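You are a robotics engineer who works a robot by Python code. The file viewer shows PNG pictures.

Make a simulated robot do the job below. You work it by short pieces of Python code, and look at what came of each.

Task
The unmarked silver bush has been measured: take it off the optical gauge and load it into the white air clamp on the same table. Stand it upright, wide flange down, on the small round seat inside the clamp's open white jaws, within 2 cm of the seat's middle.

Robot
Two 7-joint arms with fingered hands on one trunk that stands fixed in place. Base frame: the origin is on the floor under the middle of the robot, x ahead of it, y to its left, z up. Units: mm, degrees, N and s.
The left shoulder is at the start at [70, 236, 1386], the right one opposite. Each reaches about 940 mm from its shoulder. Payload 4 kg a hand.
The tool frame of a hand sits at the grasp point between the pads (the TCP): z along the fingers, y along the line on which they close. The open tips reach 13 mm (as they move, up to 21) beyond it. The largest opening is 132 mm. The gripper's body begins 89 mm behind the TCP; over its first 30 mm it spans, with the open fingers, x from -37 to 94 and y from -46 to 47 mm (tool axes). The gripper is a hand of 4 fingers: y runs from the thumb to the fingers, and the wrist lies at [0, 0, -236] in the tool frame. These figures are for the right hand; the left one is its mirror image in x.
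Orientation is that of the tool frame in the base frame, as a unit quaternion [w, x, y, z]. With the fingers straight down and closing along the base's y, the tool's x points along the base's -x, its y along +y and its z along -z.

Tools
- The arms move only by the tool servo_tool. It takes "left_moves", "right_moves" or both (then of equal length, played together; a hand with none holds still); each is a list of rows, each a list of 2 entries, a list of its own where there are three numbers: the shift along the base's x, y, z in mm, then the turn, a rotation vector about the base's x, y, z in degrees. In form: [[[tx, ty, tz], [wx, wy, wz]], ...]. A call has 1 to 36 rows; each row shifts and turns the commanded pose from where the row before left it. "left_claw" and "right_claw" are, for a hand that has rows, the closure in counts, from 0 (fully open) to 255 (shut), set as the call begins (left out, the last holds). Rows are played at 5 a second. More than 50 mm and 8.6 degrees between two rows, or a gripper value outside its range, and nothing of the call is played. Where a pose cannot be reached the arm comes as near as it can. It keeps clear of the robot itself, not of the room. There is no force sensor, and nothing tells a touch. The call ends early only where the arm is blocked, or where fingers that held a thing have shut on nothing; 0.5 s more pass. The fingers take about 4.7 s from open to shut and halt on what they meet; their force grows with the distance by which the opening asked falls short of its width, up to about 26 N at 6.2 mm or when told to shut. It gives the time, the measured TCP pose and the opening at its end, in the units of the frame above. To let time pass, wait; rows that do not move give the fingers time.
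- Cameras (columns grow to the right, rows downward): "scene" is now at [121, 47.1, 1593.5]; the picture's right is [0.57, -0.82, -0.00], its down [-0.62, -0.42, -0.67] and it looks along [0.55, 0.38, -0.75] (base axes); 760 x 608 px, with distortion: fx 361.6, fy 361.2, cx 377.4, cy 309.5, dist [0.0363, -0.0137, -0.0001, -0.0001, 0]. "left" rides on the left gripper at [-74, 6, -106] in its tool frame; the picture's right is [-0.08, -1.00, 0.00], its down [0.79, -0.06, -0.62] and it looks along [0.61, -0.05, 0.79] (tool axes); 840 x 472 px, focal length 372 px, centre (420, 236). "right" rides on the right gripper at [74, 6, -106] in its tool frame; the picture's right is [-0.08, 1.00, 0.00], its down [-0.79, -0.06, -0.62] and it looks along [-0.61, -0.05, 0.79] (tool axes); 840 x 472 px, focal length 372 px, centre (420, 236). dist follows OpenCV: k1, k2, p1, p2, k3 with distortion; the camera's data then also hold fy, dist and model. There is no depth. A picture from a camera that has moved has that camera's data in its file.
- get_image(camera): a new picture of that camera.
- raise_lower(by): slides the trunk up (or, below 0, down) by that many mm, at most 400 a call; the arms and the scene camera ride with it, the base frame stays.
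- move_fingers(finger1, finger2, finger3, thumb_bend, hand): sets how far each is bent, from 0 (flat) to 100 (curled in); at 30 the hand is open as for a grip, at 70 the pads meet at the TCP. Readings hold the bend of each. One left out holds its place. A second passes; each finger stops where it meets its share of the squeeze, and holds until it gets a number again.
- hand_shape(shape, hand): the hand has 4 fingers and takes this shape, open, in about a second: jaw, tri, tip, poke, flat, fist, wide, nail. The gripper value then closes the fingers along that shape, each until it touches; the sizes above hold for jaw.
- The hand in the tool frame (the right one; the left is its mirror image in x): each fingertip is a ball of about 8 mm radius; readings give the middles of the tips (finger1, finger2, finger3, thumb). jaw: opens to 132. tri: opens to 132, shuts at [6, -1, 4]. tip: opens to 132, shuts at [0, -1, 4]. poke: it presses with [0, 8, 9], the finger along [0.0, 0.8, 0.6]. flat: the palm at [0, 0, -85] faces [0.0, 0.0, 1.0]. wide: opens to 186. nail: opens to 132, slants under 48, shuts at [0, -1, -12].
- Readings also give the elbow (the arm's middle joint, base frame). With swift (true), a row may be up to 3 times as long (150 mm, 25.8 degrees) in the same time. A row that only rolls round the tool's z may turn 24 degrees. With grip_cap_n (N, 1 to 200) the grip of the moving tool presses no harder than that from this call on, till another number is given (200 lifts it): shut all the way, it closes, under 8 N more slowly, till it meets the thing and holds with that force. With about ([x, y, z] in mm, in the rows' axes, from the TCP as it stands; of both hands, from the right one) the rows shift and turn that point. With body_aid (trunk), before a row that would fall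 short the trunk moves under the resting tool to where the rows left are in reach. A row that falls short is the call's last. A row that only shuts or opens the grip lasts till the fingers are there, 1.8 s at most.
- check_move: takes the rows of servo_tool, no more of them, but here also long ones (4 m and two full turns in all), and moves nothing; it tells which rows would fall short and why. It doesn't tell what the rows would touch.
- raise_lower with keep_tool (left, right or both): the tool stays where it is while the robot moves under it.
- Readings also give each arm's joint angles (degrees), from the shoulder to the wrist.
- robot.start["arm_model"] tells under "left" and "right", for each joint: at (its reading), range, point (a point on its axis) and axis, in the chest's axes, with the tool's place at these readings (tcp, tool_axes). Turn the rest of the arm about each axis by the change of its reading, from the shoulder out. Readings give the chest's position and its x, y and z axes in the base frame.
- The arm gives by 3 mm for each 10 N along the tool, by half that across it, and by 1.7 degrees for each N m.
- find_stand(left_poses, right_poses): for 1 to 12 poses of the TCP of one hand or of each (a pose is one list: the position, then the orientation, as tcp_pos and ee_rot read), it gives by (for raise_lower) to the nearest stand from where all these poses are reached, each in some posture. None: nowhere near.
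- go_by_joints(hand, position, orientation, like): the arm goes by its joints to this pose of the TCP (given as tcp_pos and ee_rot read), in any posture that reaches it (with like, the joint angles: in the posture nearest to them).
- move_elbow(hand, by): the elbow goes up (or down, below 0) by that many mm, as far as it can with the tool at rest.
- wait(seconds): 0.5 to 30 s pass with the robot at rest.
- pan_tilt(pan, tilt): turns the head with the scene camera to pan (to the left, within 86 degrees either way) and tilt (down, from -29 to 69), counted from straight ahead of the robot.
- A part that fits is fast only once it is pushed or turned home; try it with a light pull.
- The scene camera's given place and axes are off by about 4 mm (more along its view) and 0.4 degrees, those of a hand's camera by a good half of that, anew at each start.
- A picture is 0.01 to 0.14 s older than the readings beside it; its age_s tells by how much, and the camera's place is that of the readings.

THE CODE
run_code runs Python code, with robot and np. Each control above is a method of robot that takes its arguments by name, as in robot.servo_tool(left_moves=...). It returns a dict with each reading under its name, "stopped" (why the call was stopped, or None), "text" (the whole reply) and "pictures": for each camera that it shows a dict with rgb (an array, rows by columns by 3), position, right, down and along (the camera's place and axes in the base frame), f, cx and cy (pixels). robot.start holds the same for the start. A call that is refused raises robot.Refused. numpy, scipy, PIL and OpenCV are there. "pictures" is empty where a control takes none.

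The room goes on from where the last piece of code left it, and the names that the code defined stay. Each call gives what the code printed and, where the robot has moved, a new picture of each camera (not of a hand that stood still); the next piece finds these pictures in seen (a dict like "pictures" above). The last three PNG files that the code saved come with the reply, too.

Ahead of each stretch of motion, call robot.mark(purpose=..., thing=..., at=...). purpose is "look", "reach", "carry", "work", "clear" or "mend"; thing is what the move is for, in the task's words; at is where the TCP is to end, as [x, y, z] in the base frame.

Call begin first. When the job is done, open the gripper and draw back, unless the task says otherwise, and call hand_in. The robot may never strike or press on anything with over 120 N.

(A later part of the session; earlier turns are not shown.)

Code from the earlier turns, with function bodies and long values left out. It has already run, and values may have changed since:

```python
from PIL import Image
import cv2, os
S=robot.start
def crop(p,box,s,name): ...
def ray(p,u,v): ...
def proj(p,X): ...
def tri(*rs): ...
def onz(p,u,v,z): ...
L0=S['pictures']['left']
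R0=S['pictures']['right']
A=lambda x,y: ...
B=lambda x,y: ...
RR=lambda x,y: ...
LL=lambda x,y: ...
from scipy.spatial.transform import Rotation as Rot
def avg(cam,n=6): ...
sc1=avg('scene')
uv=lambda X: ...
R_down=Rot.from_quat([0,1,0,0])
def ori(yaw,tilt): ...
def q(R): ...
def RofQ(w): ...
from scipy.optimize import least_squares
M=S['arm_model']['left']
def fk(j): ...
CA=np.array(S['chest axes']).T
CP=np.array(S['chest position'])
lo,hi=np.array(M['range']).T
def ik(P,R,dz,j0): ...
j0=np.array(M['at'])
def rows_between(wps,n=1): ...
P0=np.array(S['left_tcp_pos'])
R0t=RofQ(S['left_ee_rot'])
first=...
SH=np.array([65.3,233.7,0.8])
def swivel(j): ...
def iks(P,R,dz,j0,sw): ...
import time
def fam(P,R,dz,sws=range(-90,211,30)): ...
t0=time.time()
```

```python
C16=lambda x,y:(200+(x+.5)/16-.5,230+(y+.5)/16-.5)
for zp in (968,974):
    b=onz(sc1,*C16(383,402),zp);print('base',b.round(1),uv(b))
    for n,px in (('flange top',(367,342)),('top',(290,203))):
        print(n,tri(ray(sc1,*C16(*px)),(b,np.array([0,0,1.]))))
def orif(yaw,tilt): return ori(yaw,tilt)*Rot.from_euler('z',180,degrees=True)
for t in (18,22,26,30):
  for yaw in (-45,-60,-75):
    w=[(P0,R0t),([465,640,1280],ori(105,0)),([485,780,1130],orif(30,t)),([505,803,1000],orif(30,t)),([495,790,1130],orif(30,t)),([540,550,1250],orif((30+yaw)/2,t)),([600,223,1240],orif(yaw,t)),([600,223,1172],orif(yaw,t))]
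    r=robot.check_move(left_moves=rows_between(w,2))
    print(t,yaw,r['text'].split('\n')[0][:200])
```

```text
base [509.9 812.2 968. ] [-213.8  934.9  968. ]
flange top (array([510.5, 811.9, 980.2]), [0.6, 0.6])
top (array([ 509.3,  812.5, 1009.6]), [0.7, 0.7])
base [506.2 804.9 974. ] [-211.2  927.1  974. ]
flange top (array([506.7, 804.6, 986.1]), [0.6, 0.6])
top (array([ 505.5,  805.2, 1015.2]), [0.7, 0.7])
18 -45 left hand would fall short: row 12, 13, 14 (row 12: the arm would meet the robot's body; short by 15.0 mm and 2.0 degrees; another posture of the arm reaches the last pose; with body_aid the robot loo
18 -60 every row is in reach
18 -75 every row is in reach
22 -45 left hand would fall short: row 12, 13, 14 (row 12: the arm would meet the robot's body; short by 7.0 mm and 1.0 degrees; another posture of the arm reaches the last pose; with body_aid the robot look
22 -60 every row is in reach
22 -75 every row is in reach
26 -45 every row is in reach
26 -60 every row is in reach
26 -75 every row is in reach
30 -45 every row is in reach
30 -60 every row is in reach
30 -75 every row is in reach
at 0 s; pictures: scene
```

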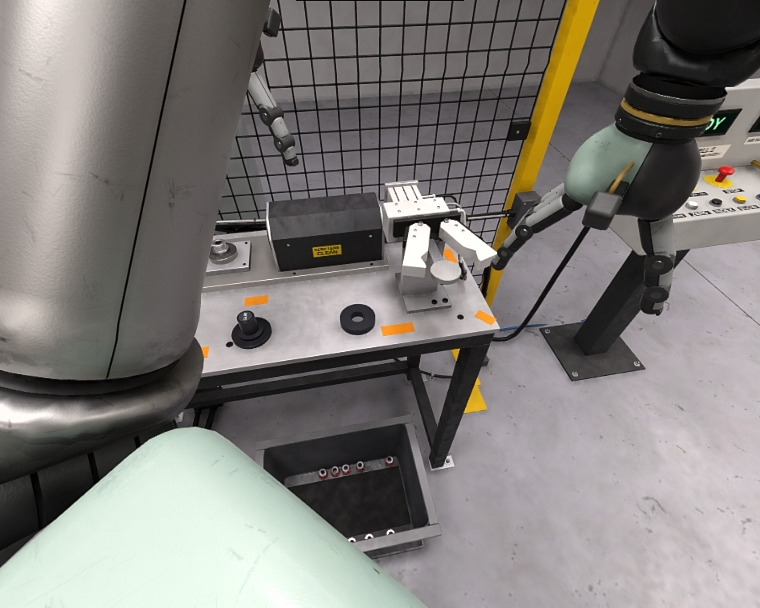

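```python
def prof(n,ramp=3):
    w=np.array([min(1,(i+.7)/ramp,(n-1-i+.7)/ramp) for i in range(n)]);return np.r_[0,np.cumsum(w)/w.sum()]
def lean(yaw,t): return Rot.from_euler('z',yaw,degrees=True)*Rot.from_euler('y',-t,degrees=True)*Rot.from_euler('z',-yaw,degrees=True)
def show(r):
    for k in ('stopped','clock','left_tcp_pos','left_ee_rot','left_grip_width','left_shape','left_bend','left_fingertips','left_joint angles','left_elbow','chest position'): print(k,r.get(k))
def lim(rows): return max(np.linalg.norm(r[0]) for r in rows),max(np.linalg.norm(r[1]) for r in rows)
T=20
P1=np.array([458,779,1112.])
w=[(P0+(P1-P0)*s,lean(30,T*s)*Rot.from_euler('z',210*s,degrees=True)*R_down) for s in prof(28)]
w[0]=(P0,R0t)
rows=rows_between(w);print(lim(rows))
rest=rows_between([w[-1],([508,809,1008],orif(30,T)),([495,790,1130],orif(30,T)),([540,550,1250],orif(-15,T)),([600,223,1245],orif(-60,T)),([600,223,1175],orif(-60,T))])
c=robot.check_move(left_moves=rows+rest);print(c['text'])
if 'every row' in c['text']:
    robot.mark(purpose='reach',thing='unmarked silver bush',at=P1.tolist())
    r=robot.servo_tool(left_moves=rows,left_claw=0);show(r)
```

```text
(np.float64(15.23573317090887), np.float64(8.305062417545855))
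every row is in reach
left fingertips at the last pose, as now bent (base frame): [[524.0, 200.0, 1164.0], [535.0, 182.0, 1171.0], [546.0, 163.0, 1179.0], [665.0, 257.0, 1172.0]]
stopped None
clock 6.8
left_tcp_pos [455.3, 777.1, 1114.2]
left_ee_rot [-0.045, 0.952, 0.254, 0.166]
left_grip_width 131.8
left_shape jaw
left_bend [30.0, 30.0, 30.0, 30.0]
left_fingertips [[-23.1, 74.7, 5.3], [0.2, 73.7, 4.8], [23.7, 74.2, 4.7], [-0.8, -75.6, 4.0]]
left_joint angles [140.2, 42.8, 133.0, 76.8, 18.1, 28.5, 72.5]
left_elbow [241.2, 489.5, 1559.6]
chest position [5.3, 3.0, 1385.7]
at 7 s; pictures: scene, left
```

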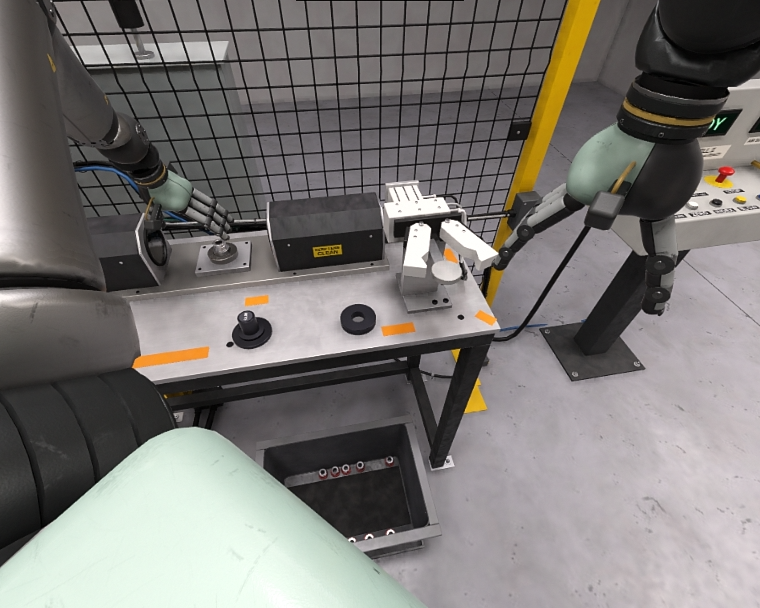

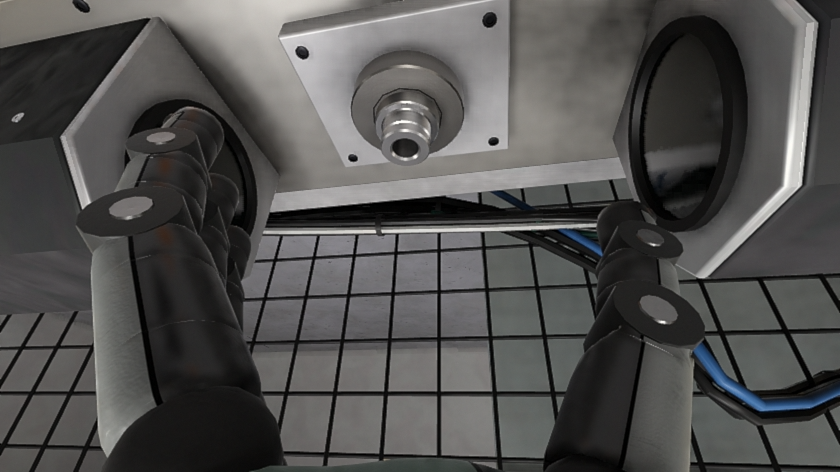

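```python
L1=seen['left'];sc2=seen['scene']
print({k:v for k,v in L1.items() if k!='rgb'},{k:v for k,v in sc2.items() if k!='rgb'})
crop(L1,(340,40,480,180),8,'a.png')
crop(sc2,(185,225,265,285),14,'b.png')
def blob(p,u,v,r=6):
    g=p['rgb'].astype(float).mean(2);u0,v0=int(round(u)),int(round(v))
    s=g[max(0,v0-r):v0+r+1,u0-r:u0+r+1];th=(np.percentile(s,75)+s.min())/2
    w=np.clip(th-s,0,None);yy,xx=np.mgrid[max(0,v0-r):v0+r+1,u0-r:u0+r+1]
    return (w*xx).sum()/w.sum(),(w*yy).sum()/w.sum()
H=[]
for a,b in [((302,52),(245,264)),((353,158),(247,243)),((489,20),(201,269))]:
    a=blob(L1,*a,10);b=blob(sc2,*b,2);X=tri(ray(L1,*a),ray(sc2,*b));print(a,b,X,uv(X[0]))
print(tri(ray(L1,*blob(L1,489,20,10)),ray(L0,*blob(L0,149,14,7))))
```

```text
{'position': array([ 367.6,  718.1, 1187.8]), 'right': array([-0.5596,  0.8284, -0.025 ]), 'down': array([0.4295, 0.3157, 0.8461]), 'along': array([ 0.7088,  0.4627, -0.5324]), 'f': 372.5, 'cx': 420.0, 'cy': 236.0, 'age_s': 0.032} {'position': array([ 120.5,   48.8, 1593.7]), 'right': array([ 5.667e-01, -8.239e-01,  1.000e-04]), 'down': array([-0.615 , -0.4231, -0.6653]), 'along': array([ 0.5482,  0.377 , -0.7465]), 'f': 361.6, 'cx': 377.4, 'cy': 309.5, 'fy': 361.2, 'dist': array([ 0.0363, -0.0137, -0.0001, -0.0001,  0.    ]), 'model': 'radial', 'age_s': 0.026}
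(np.float64(301.87901489709805), np.float64(52.809265478343235)) (np.float64(244.2496984318456), np.float64(263.50361881785284)) (array([511. , 727.6, 982.1]), [3.4, 3.4]) [-153.2  875.8  982.1]
(np.float64(352.5591815591816), np.float64(158.1012691012691)) (np.float64(246.216049382716), np.float64(242.29166666666663)) (array([571.5, 788. , 984.1]), [3.1, 3.1]) [-153.1  961.3  984.1]
(np.float64(489.40224890242814), np.float64(19.939566347101515)) (np.float64(199.48969072164945), np.float64(268.55326460481103)) (array([436.7, 807.1, 977.7]), [3.4, 3.4]) [-261.9  879.5  977.7]
(array([436. , 800.9, 987.8]), [1.6, 1.6])
at 7 s; pictures: a.png, b.png
```

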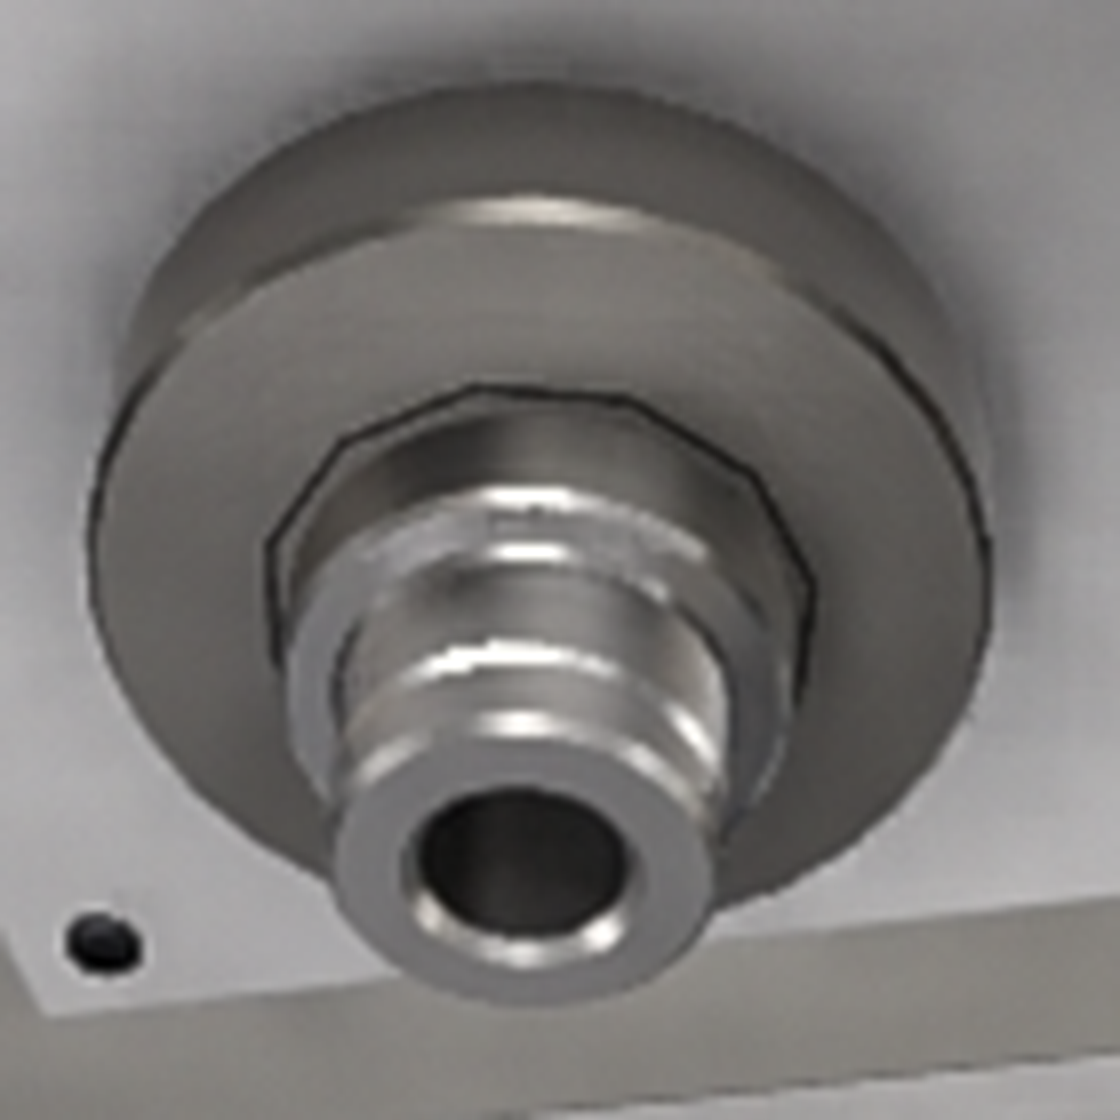

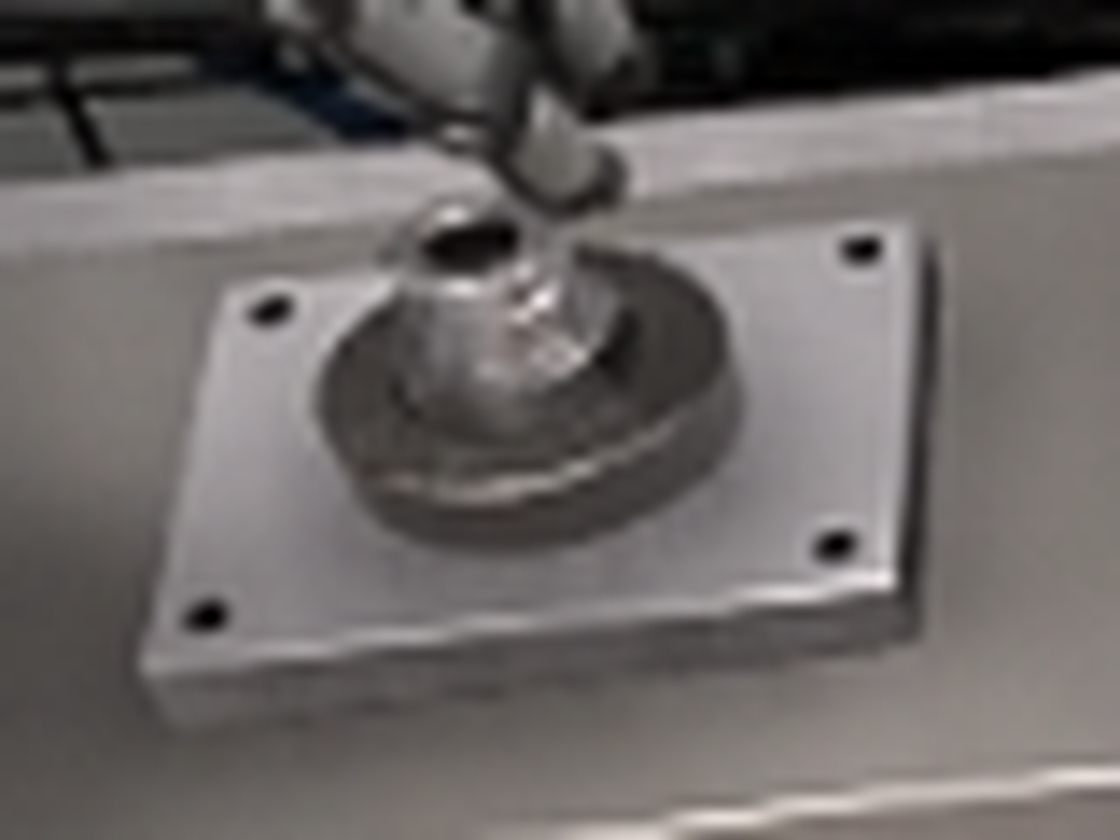

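```python
def corr(p,e):
    Bm=np.array([p['right'],p['down'],p['along']]).T
    u_,_,v_=np.linalg.svd(Bm);Bm=u_@v_
    n=dict(p);n['position']=np.array(p['position'])+Bm@e[:3]
    B2=Bm@Rot.from_rotvec(e[3:6],degrees=True).as_matrix()
    n['right'],n['down'],n['along']=B2.T;return n
pics={'sc':(sc1,0),'sc2':(sc2,0),'L0':(L0,1),'L1':(L1,1),'R0':(R0,2)}
bl=lambda k,u,v,r:(k,blob(pics[k][0],u,v,r))
# name, level, observations
OBS=[('holeL','table',[bl('sc',229,344,3),('L0',LL(1041,326))]),
('holeR','table',[bl('sc',460,316.6,5),bl('R0',539.5,175.5,8)]),
('corner','table',[('sc',B(839,950)),('R0',RR(55,572))]),
('tapeR1','table',[('sc',B(140,996)),('R0',RR(581,181))]),
('tapeR2','table',[('sc',B(125,941)),('R0',RR(613,228))]),
('tapeR3','table',[('sc',B(329,967)),('R0',RR(419,321))]),
('tapeL1','table',[('sc',A(322,632)),('L0',LL(887,85))]),
('tapeL2','table',[('sc',A(324,591)),('L0',LL(832,28))]),
('tapeL3','table',[('sc',A(145,832)),('L0',LL(978,379))]),
('tapeL4','table',[('sc',A(137,888)),('L0',LL(1021,422))]),
('ph1','plate',[bl('L1',302,52,10),bl('sc2',244,263.5,2)]),
('ph2','plate',[bl('L1',353,158,7),bl('sc2',246,242,2)]),
('ph3','plate',[bl('L1',489,20,10),bl('sc2',199.4,268.5,2),bl('L0',149,14,7)]),
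('ph4','plate',[bl('L1',493,141,8),bl('sc2',204,247,2)]),
('bh','base',[bl('L1',82,5,11),bl('sc',*A(572,467),2)]),
('hs',None,[('L1',(17,117.5)),('sc',A(542,325))]),
('jLo','jaw',[('sc',B(257,568)),('R0',RR(897,409))]),
('jRo','jaw',[('sc',B(823,497)),('R0',RR(298,809))]),
('s1','body',[('sc',B(235,246)),('R0',RR(1020,792))]),
('s2','body',[('sc',B(219,205)),('R0',RR(1050,833))]),
('s3','body',[('sc',B(352,235)),('R0',RR(875,864))]),
]
def BA(OBS,verbose=True):
    X0=np.array([tri(*[ray(pics[k][0],*px) for k,px in o])[0] for _,_,o in OBS])
    sig=np.r_[[3,3,5,.3,.3,.3],[2,2,3,.2,.2,.2],[2,2,3,.2,.2,.2]]
    keys=list(pics);sg2=np.tile([.5,.5,.5,.08,.08,.08],len(keys));n2=len(sg2)
    def cams(x): return {k:corr(pics[k][0],x[6*pics[k][1]:6*pics[k][1]+6]+x[18+6*i:24+6*i]) for i,k in enumerate(keys)}
    def f(x):
        C=cams(x);X=x[18+n2:].reshape(-1,3);res=[x[:18]/sig,x[18:18+n2]/sg2]
        for k in keys:
            idx=[(i,px) for i,(_,_,o) in enumerate(OBS) for kk,px in o if kk==k]
            if idx: res.append(((proj(C[k],X[[i for i,_ in idx]])-np.array([px for _,px in idx]))/.5).ravel())
        for lv in set(l for _,l,_ in OBS if l):
            z=X[[i for i,o in enumerate(OBS) if o[1]==lv],2];res.append((z-z.mean())/.3)
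        return np.concatenate(res)
    s=least_squares(f,np.r_[np.zeros(18+n2),X0.ravel()],loss='soft_l1',f_scale=2,x_scale='jac')
    cov=np.sqrt(np.diag(np.linalg.inv(s.jac.T@s.jac)))
    X=s.x[18+n2:].reshape(-1,3)
    if verbose:
        print('cost',s.cost,'\n',s.x[:18].reshape(3,6).round(2))
        for o,x,c in zip(OBS,X,cov[18+n2:].reshape(-1,3)): print(o[0],x.round(1),uv(x),c.round(1))
    return s.x[:18].reshape(3,6),cams(s.x),{o[0]:x for o,x in zip(OBS,X)}
E,C,XP=BA(OBS)
D=lambda x,y:(340+(x+.5)/8-.5,40+(y+.5)/8-.5)
circ={'bot':[(540,80),(400,100),(280,165),(170,275),(680,105),(800,170),(920,300)],
'ftop':[(88,540),(110,440),(990,580),(965,470),(130,700),(230,830),(930,740),(830,850),(530,198)],
'collar':[(285,690),(795,700),(530,488),(370,545),(700,550)],
'top':[(333,870),(715,880),(520,1007),(400,965),(650,965),(525,722)]}
zp=XP['ph1'][2]
def fb(x):
    res=[]
    for k,(z,r_) in {'bot':(zp+1,x[2]),'ftop':(x[3],x[2]),'collar':(x[4],x[5]),'top':(x[6],x[7])}.items():
        for px in circ[k]: res.append(np.linalg.norm(onz(C['L1'],*D(*px),z)[:2]-x[:2])-r_)
    return res
s=least_squares(fb,[505,800,33,zp+12,zp+22,18,zp+42,13]);print(s.x.round(1),zp,np.round(s.fun,1))
```

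```text
cost 2.9758615318354247 
 [[ 0.51 -0.88  0.62  0.15  0.14  0.15]
 [-0.05 -0.93 -1.59  0.08 -0.01 -0.02]
 [-0.05 -0.34 -0.69  0.02 -0.02 -0.08]]
holeL [333.1 587.3 946.6] [-179.8  650.8  946.6] [1.2 1.2 3.1]
holeR [692.7 201.5 946.6] [347.3 632.3 946.6] [2.8 1.8 3.1]
corner [711.6 111.6 946.6] [424.3 582.1 946.6] [3.1 2.1 3.1]
tapeR1 [542.9 320.8 946.6] [157.  610.7 946.6] [2.  1.5 3.1]
tapeR2 [562.5 339.8 946.6] [157.4 638.  946.6] [2.1 1.5 3.1]
tapeR3 [595.7 268.  946.5] [231.7 610.7 946.5] [2.3 1.6 3.1]
tapeL1 [429.7 647.4 946.6] [-153.9  761.6  946.6] [1.1 1.2 3.1]
tapeL2 [448.8 667.1 946.6] [-154.4  789.1  946.6] [1.1 1.2 3.1]
tapeL3 [304.4 619.3 946.6] [-222.7  653.1  946.6] [1.3 1.3 3.1]
tapeL4 [283.6 599.2 946.5] [-223.1  624.2  946.5] [1.3 1.3 3.1]
ph1 [513.4 726.6 982.1] [-150.7  876.8  982.1] [1.5 0.9 3.1]
ph2 [575.9 788.7 982.1] [-150.5  964.9  982.1] [2.1 1.4 3.1]
ph3 [436.9 803.6 982.1] [-259.2  877.2  982.1] [1.1 1.5 3.1]
ph4 [499.6 865.7 982.1] [-258.9  965.4  982.1] [1.6 2.1 3.2]
bh [570.8 612.3 965.9] [-29.3 836.6 965.9] [1.5 1.  2.8]
hs [ 579.1  620.2 1047.5] [ -29.1  848.1 1047.5] [1.7 1.  2.4]
jLo [ 536.1  278.4 1183.6] [ 182.2  575.9 1183.6] [2.3 2.4 3.1]
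jRo [ 656.8  156.6 1183.6] [ 353.7  575.2 1183.6] [3.5 1.9 3.1]
s1 [ 655.5  360.8 1194.5] [ 208.4  718.7 1194.5] [3.5 2.9 3. ]
s2 [ 673.5  378.8 1194.5] [ 208.4  744.1 1194.5] [3.7 3.  3. ]
s3 [ 683.3  332.7 1194.5] [ 247.9  718.4 1194.5] [3.7 2.7 3. ]
[ 505.9  795.6   35.3  997.  1007.7   19.6 1025.5   14.2] 982.0999140614639 [ 0.6  0.2 -0.7 -0.8  0.4 -0.2 -0.7  0.2  0.1  0.3  0.1  0.1  1.1 -0.9
 -0.4  0.4 -0.4  0.7  0.5 -0.8  0.  -0.1  0.2  0.5 -0.  -0.6  0.1]
at 7 s; pictures: none, as the robot has not moved
```

```python
Rg=orif(30,T);zt=Rg.apply([0,0,1])
G=np.array([506,796,1019.5])-Rg.apply([0,-1,10.3])
robot.mark(purpose='reach',thing='unmarked silver bush',at=G.round(1).tolist())
r=robot.hand_shape(shape='tip',hand='left');print(r['left_fingertips'],r['left_bend'],r['left_tcp_pos'])
def go(P,R,n,claw=None,ramp=3,**kw):
    global r
    p0=np.array(r['left_tcp_pos']);r0=RofQ(r['left_ee_rot']);rv=(R*r0.inv()).as_rotvec() if R is not None else np.zeros(3)
    rows=rows_between([(p0+(np.array(P)-p0)*s,Rot.from_rotvec(rv*s)*r0) for s in prof(n,ramp)])
    if claw is not None: kw['left_claw']=claw
    r=robot.servo_tool(left_moves=rows,**kw);show(r)
go(G+np.array([-13,-5,30]),Rg,7,claw=125)
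```

```text
[[-23.4, 99.8, -8.8], [0.2, 73.7, 4.8], [22.8, 100.6, -9.2], [-0.8, -75.6, 4.0]] [3.0, 30.0, 3.0, 28.0] [457.3, 775.9, 1113.7]
stopped None
clock 9.6
left_tcp_pos [491.7, 788.0, 1056.0]
left_ee_rot [-0.045, 0.951, 0.257, 0.167]
left_grip_width 68.8
left_shape tip
left_bend [3.0, 51.0, 3.0, 47.0]
left_fingertips [[-23.3, 99.5, -10.2], [-0.7, 39.0, 5.0], [22.7, 100.5, -10.9], [-0.7, -45.7, 4.0]]
left_joint angles [122.4, 44.6, 137.9, 64.3, 27.7, 26.3, 83.9]
left_elbow [278.8, 496.5, 1490.3]
chest position [5.7, 3.4, 1385.5]
at 10 s; pictures: scene, left
```

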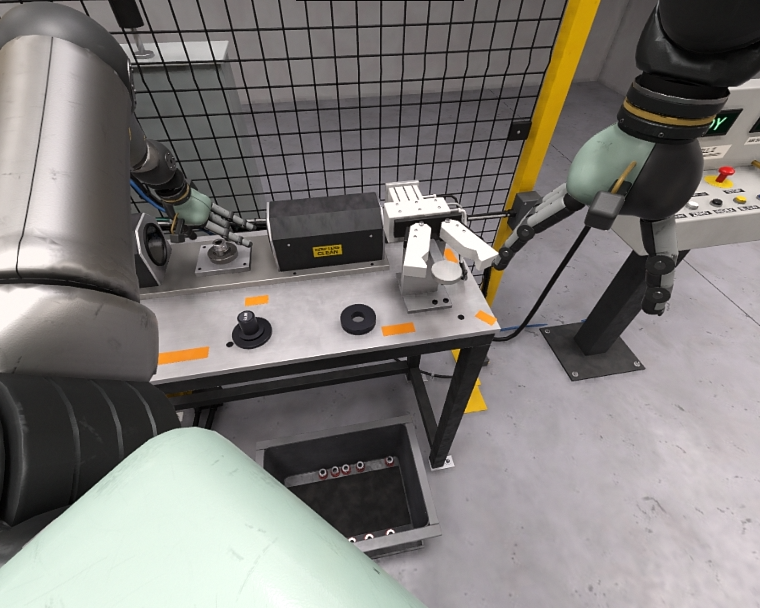

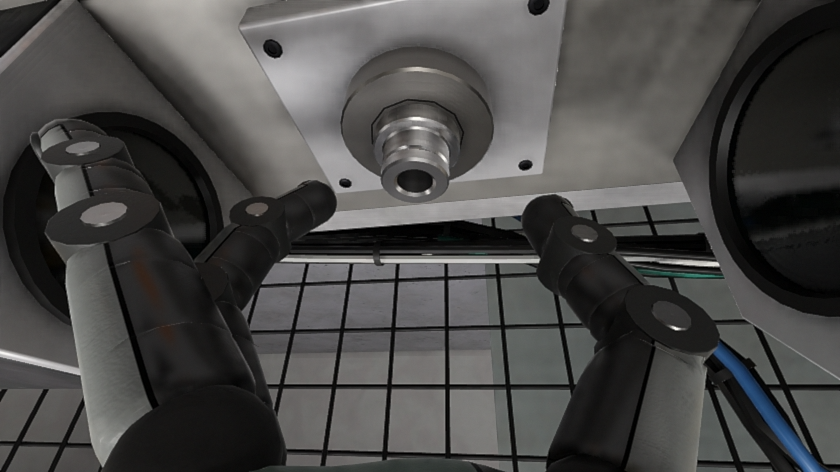

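```python
L2=seen['left'];pics['L2']=(L2,1)
for o in OBS:
    px={'ph1':(272,48,13),'ph2':(345,183,9),'ph4':(526,165,10)}.get(o[0])
    if px: o[2].append(bl('L2',*px))
E,C,XP=BA(OBS,False);zp=XP['ph1'][2];print(E.round(2),zp,XP['jLo'],XP['jRo'])
s=least_squares(fb,[505,800,33,zp+12,zp+22,18,zp+42,13]);bx=s.x;print(bx.round(1))
def overlay(p,box,sc_,curves,name,pts=()):
    im=Image.fromarray(p['rgb']).crop(box);im=np.array(im.resize((im.width*sc_,im.height*sc_),Image.LANCZOS))
    for c in curves:
        q_=((proj(p,c)-box[:2]+.5)*sc_-.5).round().astype(np.int32);cv2.polylines(im,[q_],True,(255,0,0),1,cv2.LINE_AA)
    for c in pts:
        q_=((proj(p,c)[0]-box[:2]+.5)*sc_-.5).round().astype(int);cv2.circle(im,tuple(int(a) for a in q_),4,(0,255,0),-1)
    Image.fromarray(im).save(name)
th=np.linspace(0,2*np.pi,60)
cir=lambda x,y,z,r_:np.c_[x+r_*np.cos(th),y+r_*np.sin(th),z+0*th]
cs=[cir(bx[0],bx[1],z,r_) for z,r_ in ((zp+1,bx[2]),(bx[3],bx[2]),(bx[4],bx[5]),(bx[6],bx[7]))]
tips=RofQ(r['left_ee_rot']).apply(r['left_fingertips'])+r['left_tcp_pos'];print(tips.round(1),[uv(t) for t in tips])
overlay(C['L2'],(280,30,600,250),4,cs,'a.png',tips)
print('tcp from camera',L2['position']-RofQ(r['left_ee_rot']).apply([-74,6,-106]))
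print('right head foot',uv(onz(C['L1'],158,17,966)),'left head foot',uv(onz(C['L1'],614,133,966)))
```

```text
[[ 0.27 -1.08  0.83  0.17  0.13  0.16]
 [-0.22 -0.92 -1.17  0.07 -0.02 -0.05]
 [ 0.25 -0.34 -0.95  0.03  0.01 -0.07]] 984.0899476489475 [ 535.77233358  278.73190043 1184.14927442] [ 656.35266487  157.03990157 1184.10918422]
[ 505.1  794.7   35.   998.8 1009.5   19.4 1027.1   14.1]
[[ 519.9  689.3 1057.7]
 [ 512.2  754.8 1051.1]
 [ 557.5  710.1 1074. ]
 [ 469.3  827.8 1052. ]] [array([-119.8,  855. , 1057.7]), array([-171.5,  896. , 1051.1]), array([-107.8,  896.3, 1074. ]), array([-253.5,  917.2, 1052. ])]
tcp from camera [ 489.48633577  788.49542407 1057.7453335 ]
right head foot [-68.5 850.1 966. ] left head foot [-349.7  987.9  966. ]
at 10 s; pictures: a.png
```

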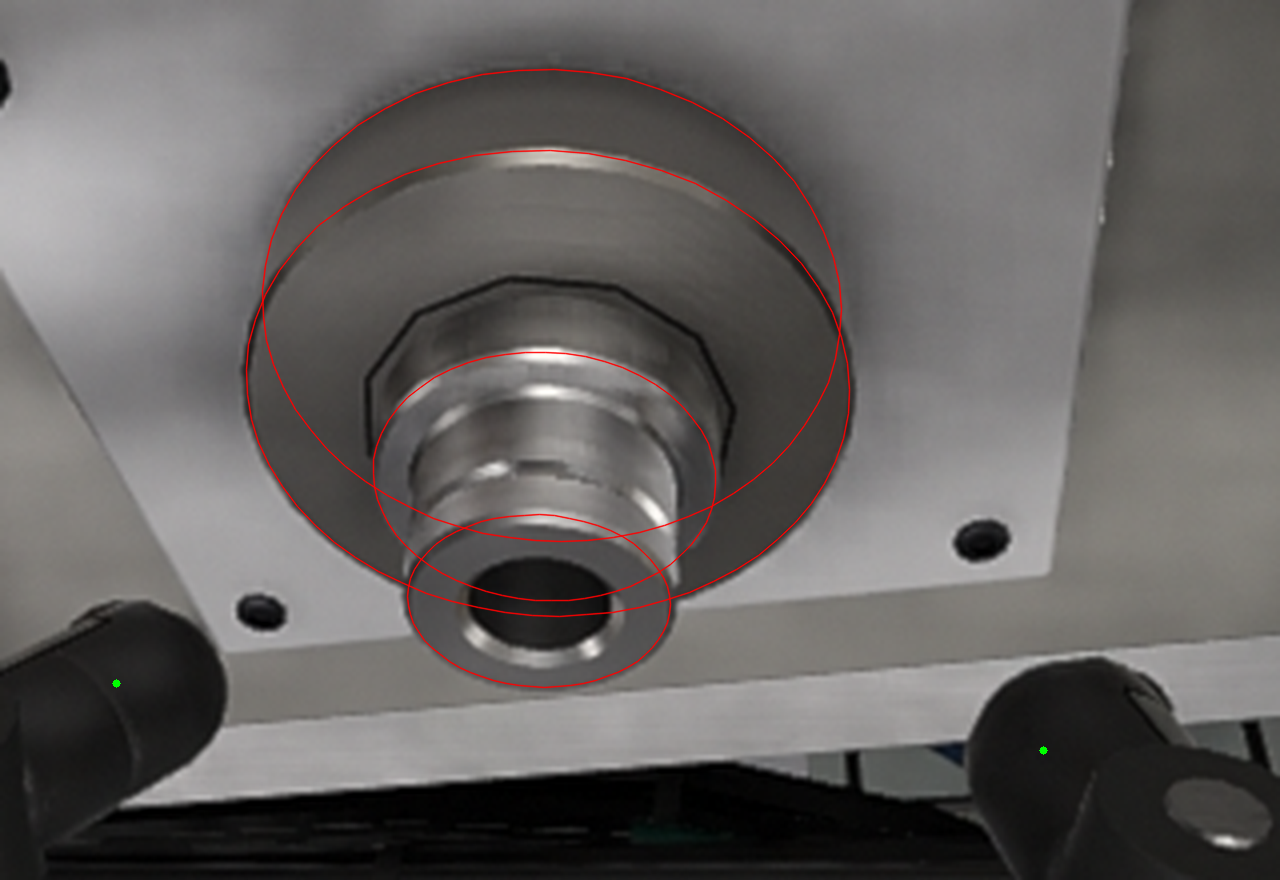

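```python
G=np.array([505.1,794.7,1020])-Rg.apply([-.3,-2,4.5])
def rel(d,n,claw=None,ramp=2,**kw):
    global r
    rows=[[(np.array(d,float)*a).tolist(),[0,0,0]] for a in np.diff(prof(n,ramp))]
    if claw is not None: kw['left_claw']=claw
    r=robot.servo_tool(left_moves=rows,**kw);show(r)
robot.mark(purpose='reach',thing='unmarked silver bush',at=G.round(1).tolist())
rel(G-np.array([490,788.5,1057.8]),5,claw=175)
L3=r['pictures']['left'];pics['L3']=(L3,1)
tips=RofQ(r['left_ee_rot']).apply(np.array(r['left_fingertips'])-[-74,6,-106])+L3['position'];print(tips.round(1),(tips[1]+tips[3])/2)
overlay(corr(L3,E[1]),(280,30,600,280),4,cs,'a.png',tips)
```

```text
stopped None
clock 11.1
left_tcp_pos [504.9, 792.5, 1025.2]
left_ee_rot [-0.044, 0.951, 0.256, 0.168]
left_grip_width 41.9
left_shape tip
left_bend [1.0, 57.0, 1.0, 57.0]
left_fingertips [[-23.1, 101.6, -12.4], [-0.3, 29.0, 4.9], [23.0, 102.2, -12.1], [1.1, -30.6, 2.7]]
left_joint angles [110.7, 44.5, 138.7, 56.0, 35.3, 23.7, 93.2]
left_elbow [293.4, 493.7, 1445.7]
chest position [4.9, 4.5, 1386.0]
Traceback (most recent call last):
  File "code14", line 10, in <module>
    L3=r['pictures']['left'];pics['L3']=(L3,1)
       ~~~~~~~~~~~~~^^^^^^^^
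KeyError: 'left'
at 11 s; pictures: scene, left
```

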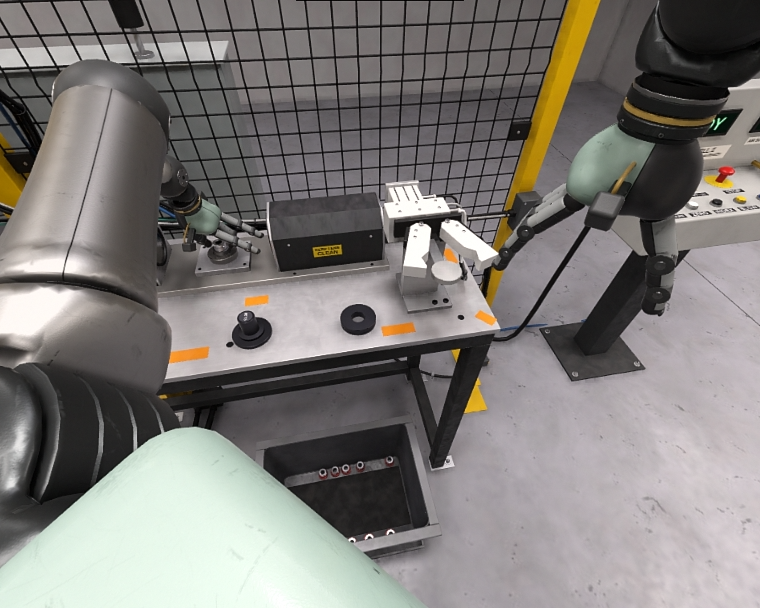

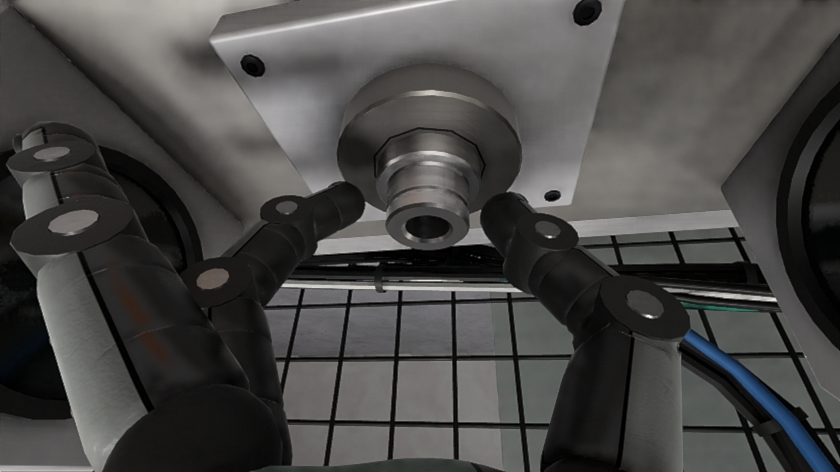

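```python
L3=seen['left'];pics['L3']=(L3,1)
for o in OBS:
    px={'ph1':(252,66,15),'ph4':(552,196,11)}.get(o[0])
    if px: o[2].append(bl('L3',*px))
    if o[0]=='ph3': o[2].append(('L3',(587,12)))
E,C,XP=BA(OBS,False);zp=XP['ph1'][2];print(E.round(2),zp,XP['jLo'],XP['jRo'])
s=least_squares(fb,[505,800,33,zp+12,zp+22,18,zp+42,13]);bx=s.x;print(bx.round(1))
cs=[cir(bx[0],bx[1],z,r_) for z,r_ in ((zp+1,bx[2]),(bx[3],bx[2]),(bx[4],bx[5]),(bx[6],bx[7]))]
tips=RofQ(r['left_ee_rot']).apply(np.array(r['left_fingertips'])-[-74,6,-106])+L3['position'];print(tips.round(1),(tips[1]+tips[3])/2)
overlay(C['L3'],(280,30,600,280),4,cs,'a.png',tips)
```

```text
[[ 0.35 -1.    0.59  0.17  0.13  0.16]
 [-0.47 -1.17 -1.74  0.02  0.02 -0.03]
 [ 0.12 -0.34 -0.99  0.03 -0.   -0.07]] 983.4741084436132 [ 535.76994842  278.59055844 1184.10625556] [ 656.37075692  156.86992058 1184.06703457]
[ 505.4  795.    35.2  998.3 1008.9   19.5 1026.6   14.2]
[[ 533.6  691.7 1028.2]
 [ 520.9  768.2 1019.6]
 [ 571.5  713.  1043.7]
 [ 491.4  820.1 1022. ]] [ 506.14697864  794.137078   1020.75375799]
at 11 s; pictures: a.png
```

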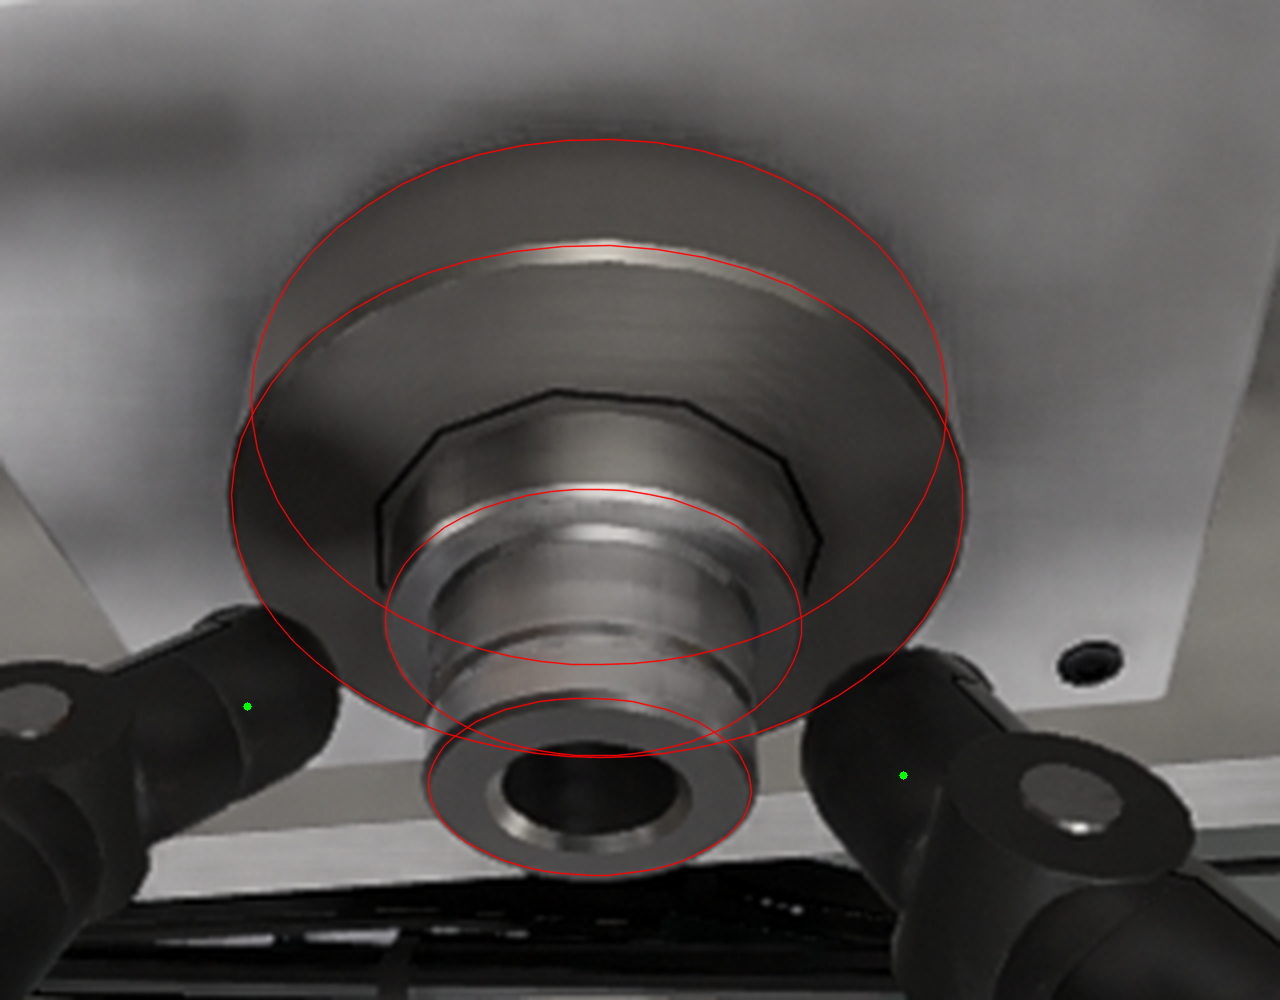

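```python
r=robot.servo_tool(left_moves=[[[-.5,.8,-2],[0,0,0]],[[0,0,0],[0,0,0]],[[0,0,0],[0,0,0]]],left_claw=255);show(r)
```

```text
stopped None
clock 12.1
left_tcp_pos [503.8, 794.3, 1022.9]
left_ee_rot [-0.045, 0.951, 0.256, 0.168]
left_grip_width 25.3
left_shape tip
left_bend [1.0, 62.0, 1.0, 62.0]
left_fingertips [[-23.1, 101.6, -12.4], [-0.4, 21.2, 5.1], [23.0, 102.2, -12.1], [0.1, -23.9, 4.4]]
left_joint angles [110.5, 44.8, 138.9, 55.7, 35.2, 23.7, 93.1]
left_elbow [294.5, 493.9, 1446.3]
chest position [4.6, 4.2, 1386.0]
at 12 s; pictures: scene, left
```

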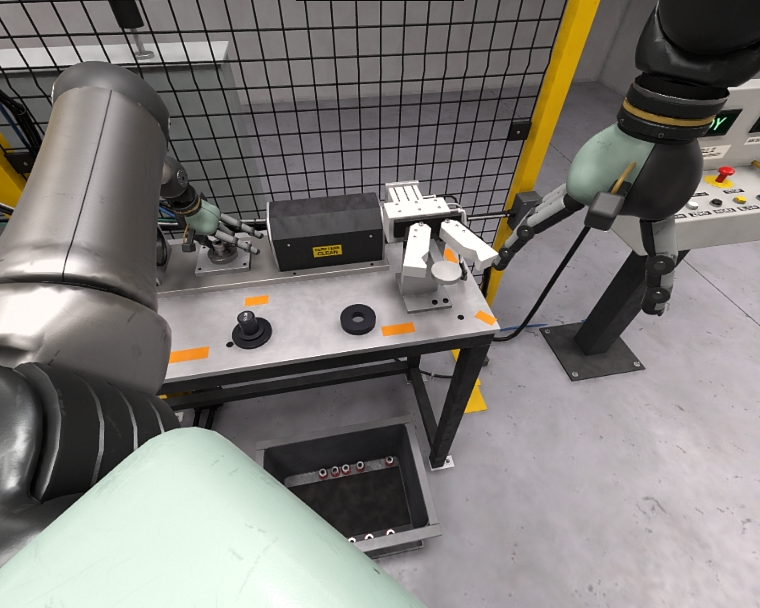

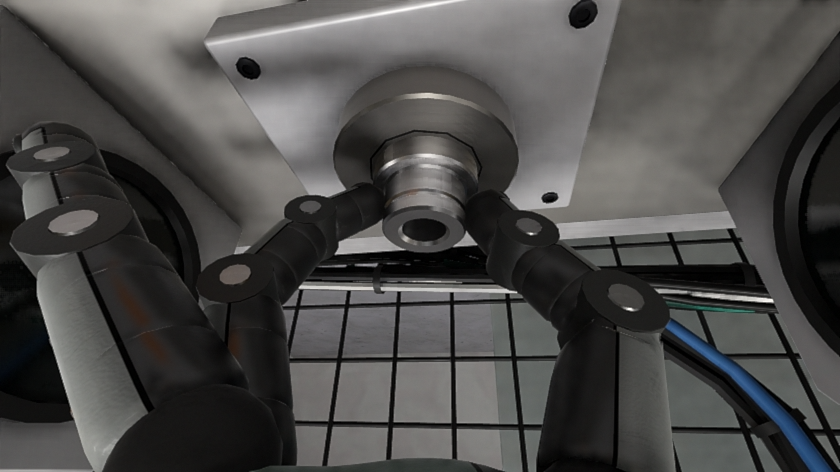

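```python
L4=seen['left'];rg=dict(r)
robot.mark(purpose='carry',thing='unmarked silver bush',at=[599,221,1184])
rel([-3,0,40],6,ramp=3)
```

```text
stopped None
clock 13.6
left_tcp_pos [502.8, 792.7, 1061.7]
left_ee_rot [-0.045, 0.951, 0.256, 0.168]
left_grip_width 25.6
left_shape tip
left_bend [18.0, 63.0, 18.0, 61.0]
left_fingertips [[-23.0, 85.0, 2.7], [0.4, 20.2, 6.4], [23.0, 84.2, 1.8], [0.1, -21.6, 1.7]]
left_joint angles [114.2, 41.3, 130.1, 58.0, 42.0, 23.0, 97.7]
left_elbow [302.6, 482.2, 1465.7]
chest position [5.4, 4.0, 1384.9]
at 14 s; pictures: scene, left
```

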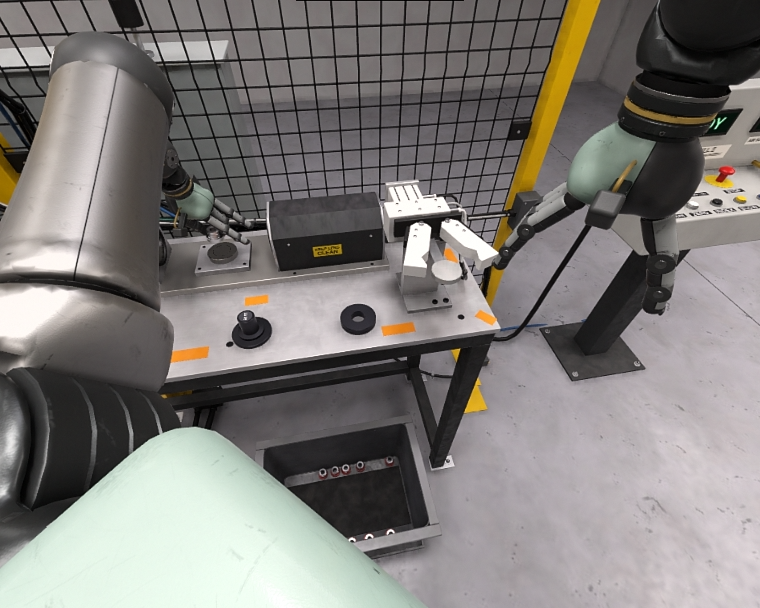

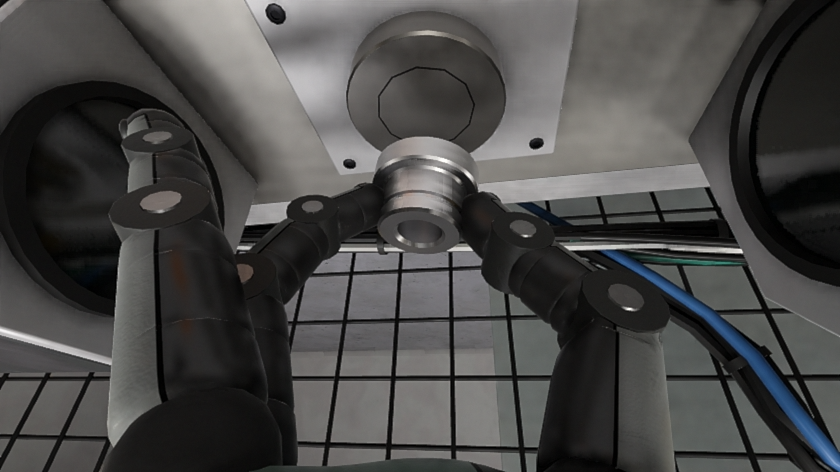

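```python
L5=seen['left']
g=robot.get_image(camera='left');L5b=g['pictures']['left'];print({k:v for k,v in g.items() if k.startswith('left')})
crop(L5b,(350,120,510,270),7,'a.png')
crop(L4,(350,120,510,270),7,'b.png')
Rn=RofQ(r['left_ee_rot'])
TC={'position':np.array([-74,6,-106.]),'right':Rn.inv().apply(L5['right']),'down':Rn.inv().apply(L5['down']),'along':Rn.inv().apply(L5['along']),'f':372.5,'cx':420.,'cy':236.}
for n,px in [('th distal',(522,228)),('th mid',(626,296)),('th distal rim',(554,232)),('th mid rim',(670,305)),('f distal',(311,206)),('f mid',(237,272))]:
    o,d=ray(TC,*px);print(n,[(o+d*(x-o[0])/d[0]).round(1) for x in (-10,-13)])
print('seat');
for z in (1140,1145,1150): print(uv(onz(C['sc'],*B(513,603),z)))
JL=[(257,568),(392,587),(395,570),(367,525),(408,487),(422,350),(385,317),(330,320),(297,338)]
JR=[(823,497),(722,545),(705,530),(693,487),(622,462),(483,342),(485,313),(535,295),(580,307)]
JLp=np.array([uv(onz(C['sc'],*B(*a),1184)) for a in JL]);JRp=np.array([uv(onz(C['sc'],*B(*a),1184)) for a in JR]);print(JLp[:,:2].T,JRp[:,:2].T,sep='\n')
```

```text
{}
th distal [array([-10. , -29.5, -17.6]), array([-13. , -27.9, -21.7])]
th mid [array([-10. , -49.9, -43.2]), array([-13. , -47.3, -46.2])]
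th distal rim [array([-10. , -39. , -18.6]), array([-13. , -36.9, -22.7])]
th mid rim [array([-10. , -59.9, -45.4]), array([-13. , -56.8, -48.3])]
f distal [array([-10. ,  33.4, -13.2]), array([-13. ,  32.2, -17.6])]
f mid [array([-10. ,  44. , -42.4]), array([-13. ,  42.2, -45.4])]
seat
[ 270.3  593.7 1140. ]
[ 267.9  588.5 1145. ]
[ 265.5  583.3 1150. ]
[[182.2 217.8 220.6 218.  234.5 257.6 250.9 233.1 220.3]
 [575.8 560.7 567.6 588.2 602.8 667.8 687.4 689.2 681.6]]
[[352.6 315.7 313.4 317.  300.5 277.9 283.2 302.1 314.3]
 [575.1 560.3 567.5 586.7 602.  668.3 683.3 689.9 680.6]]
at 14 s; pictures: a.png, b.png
```

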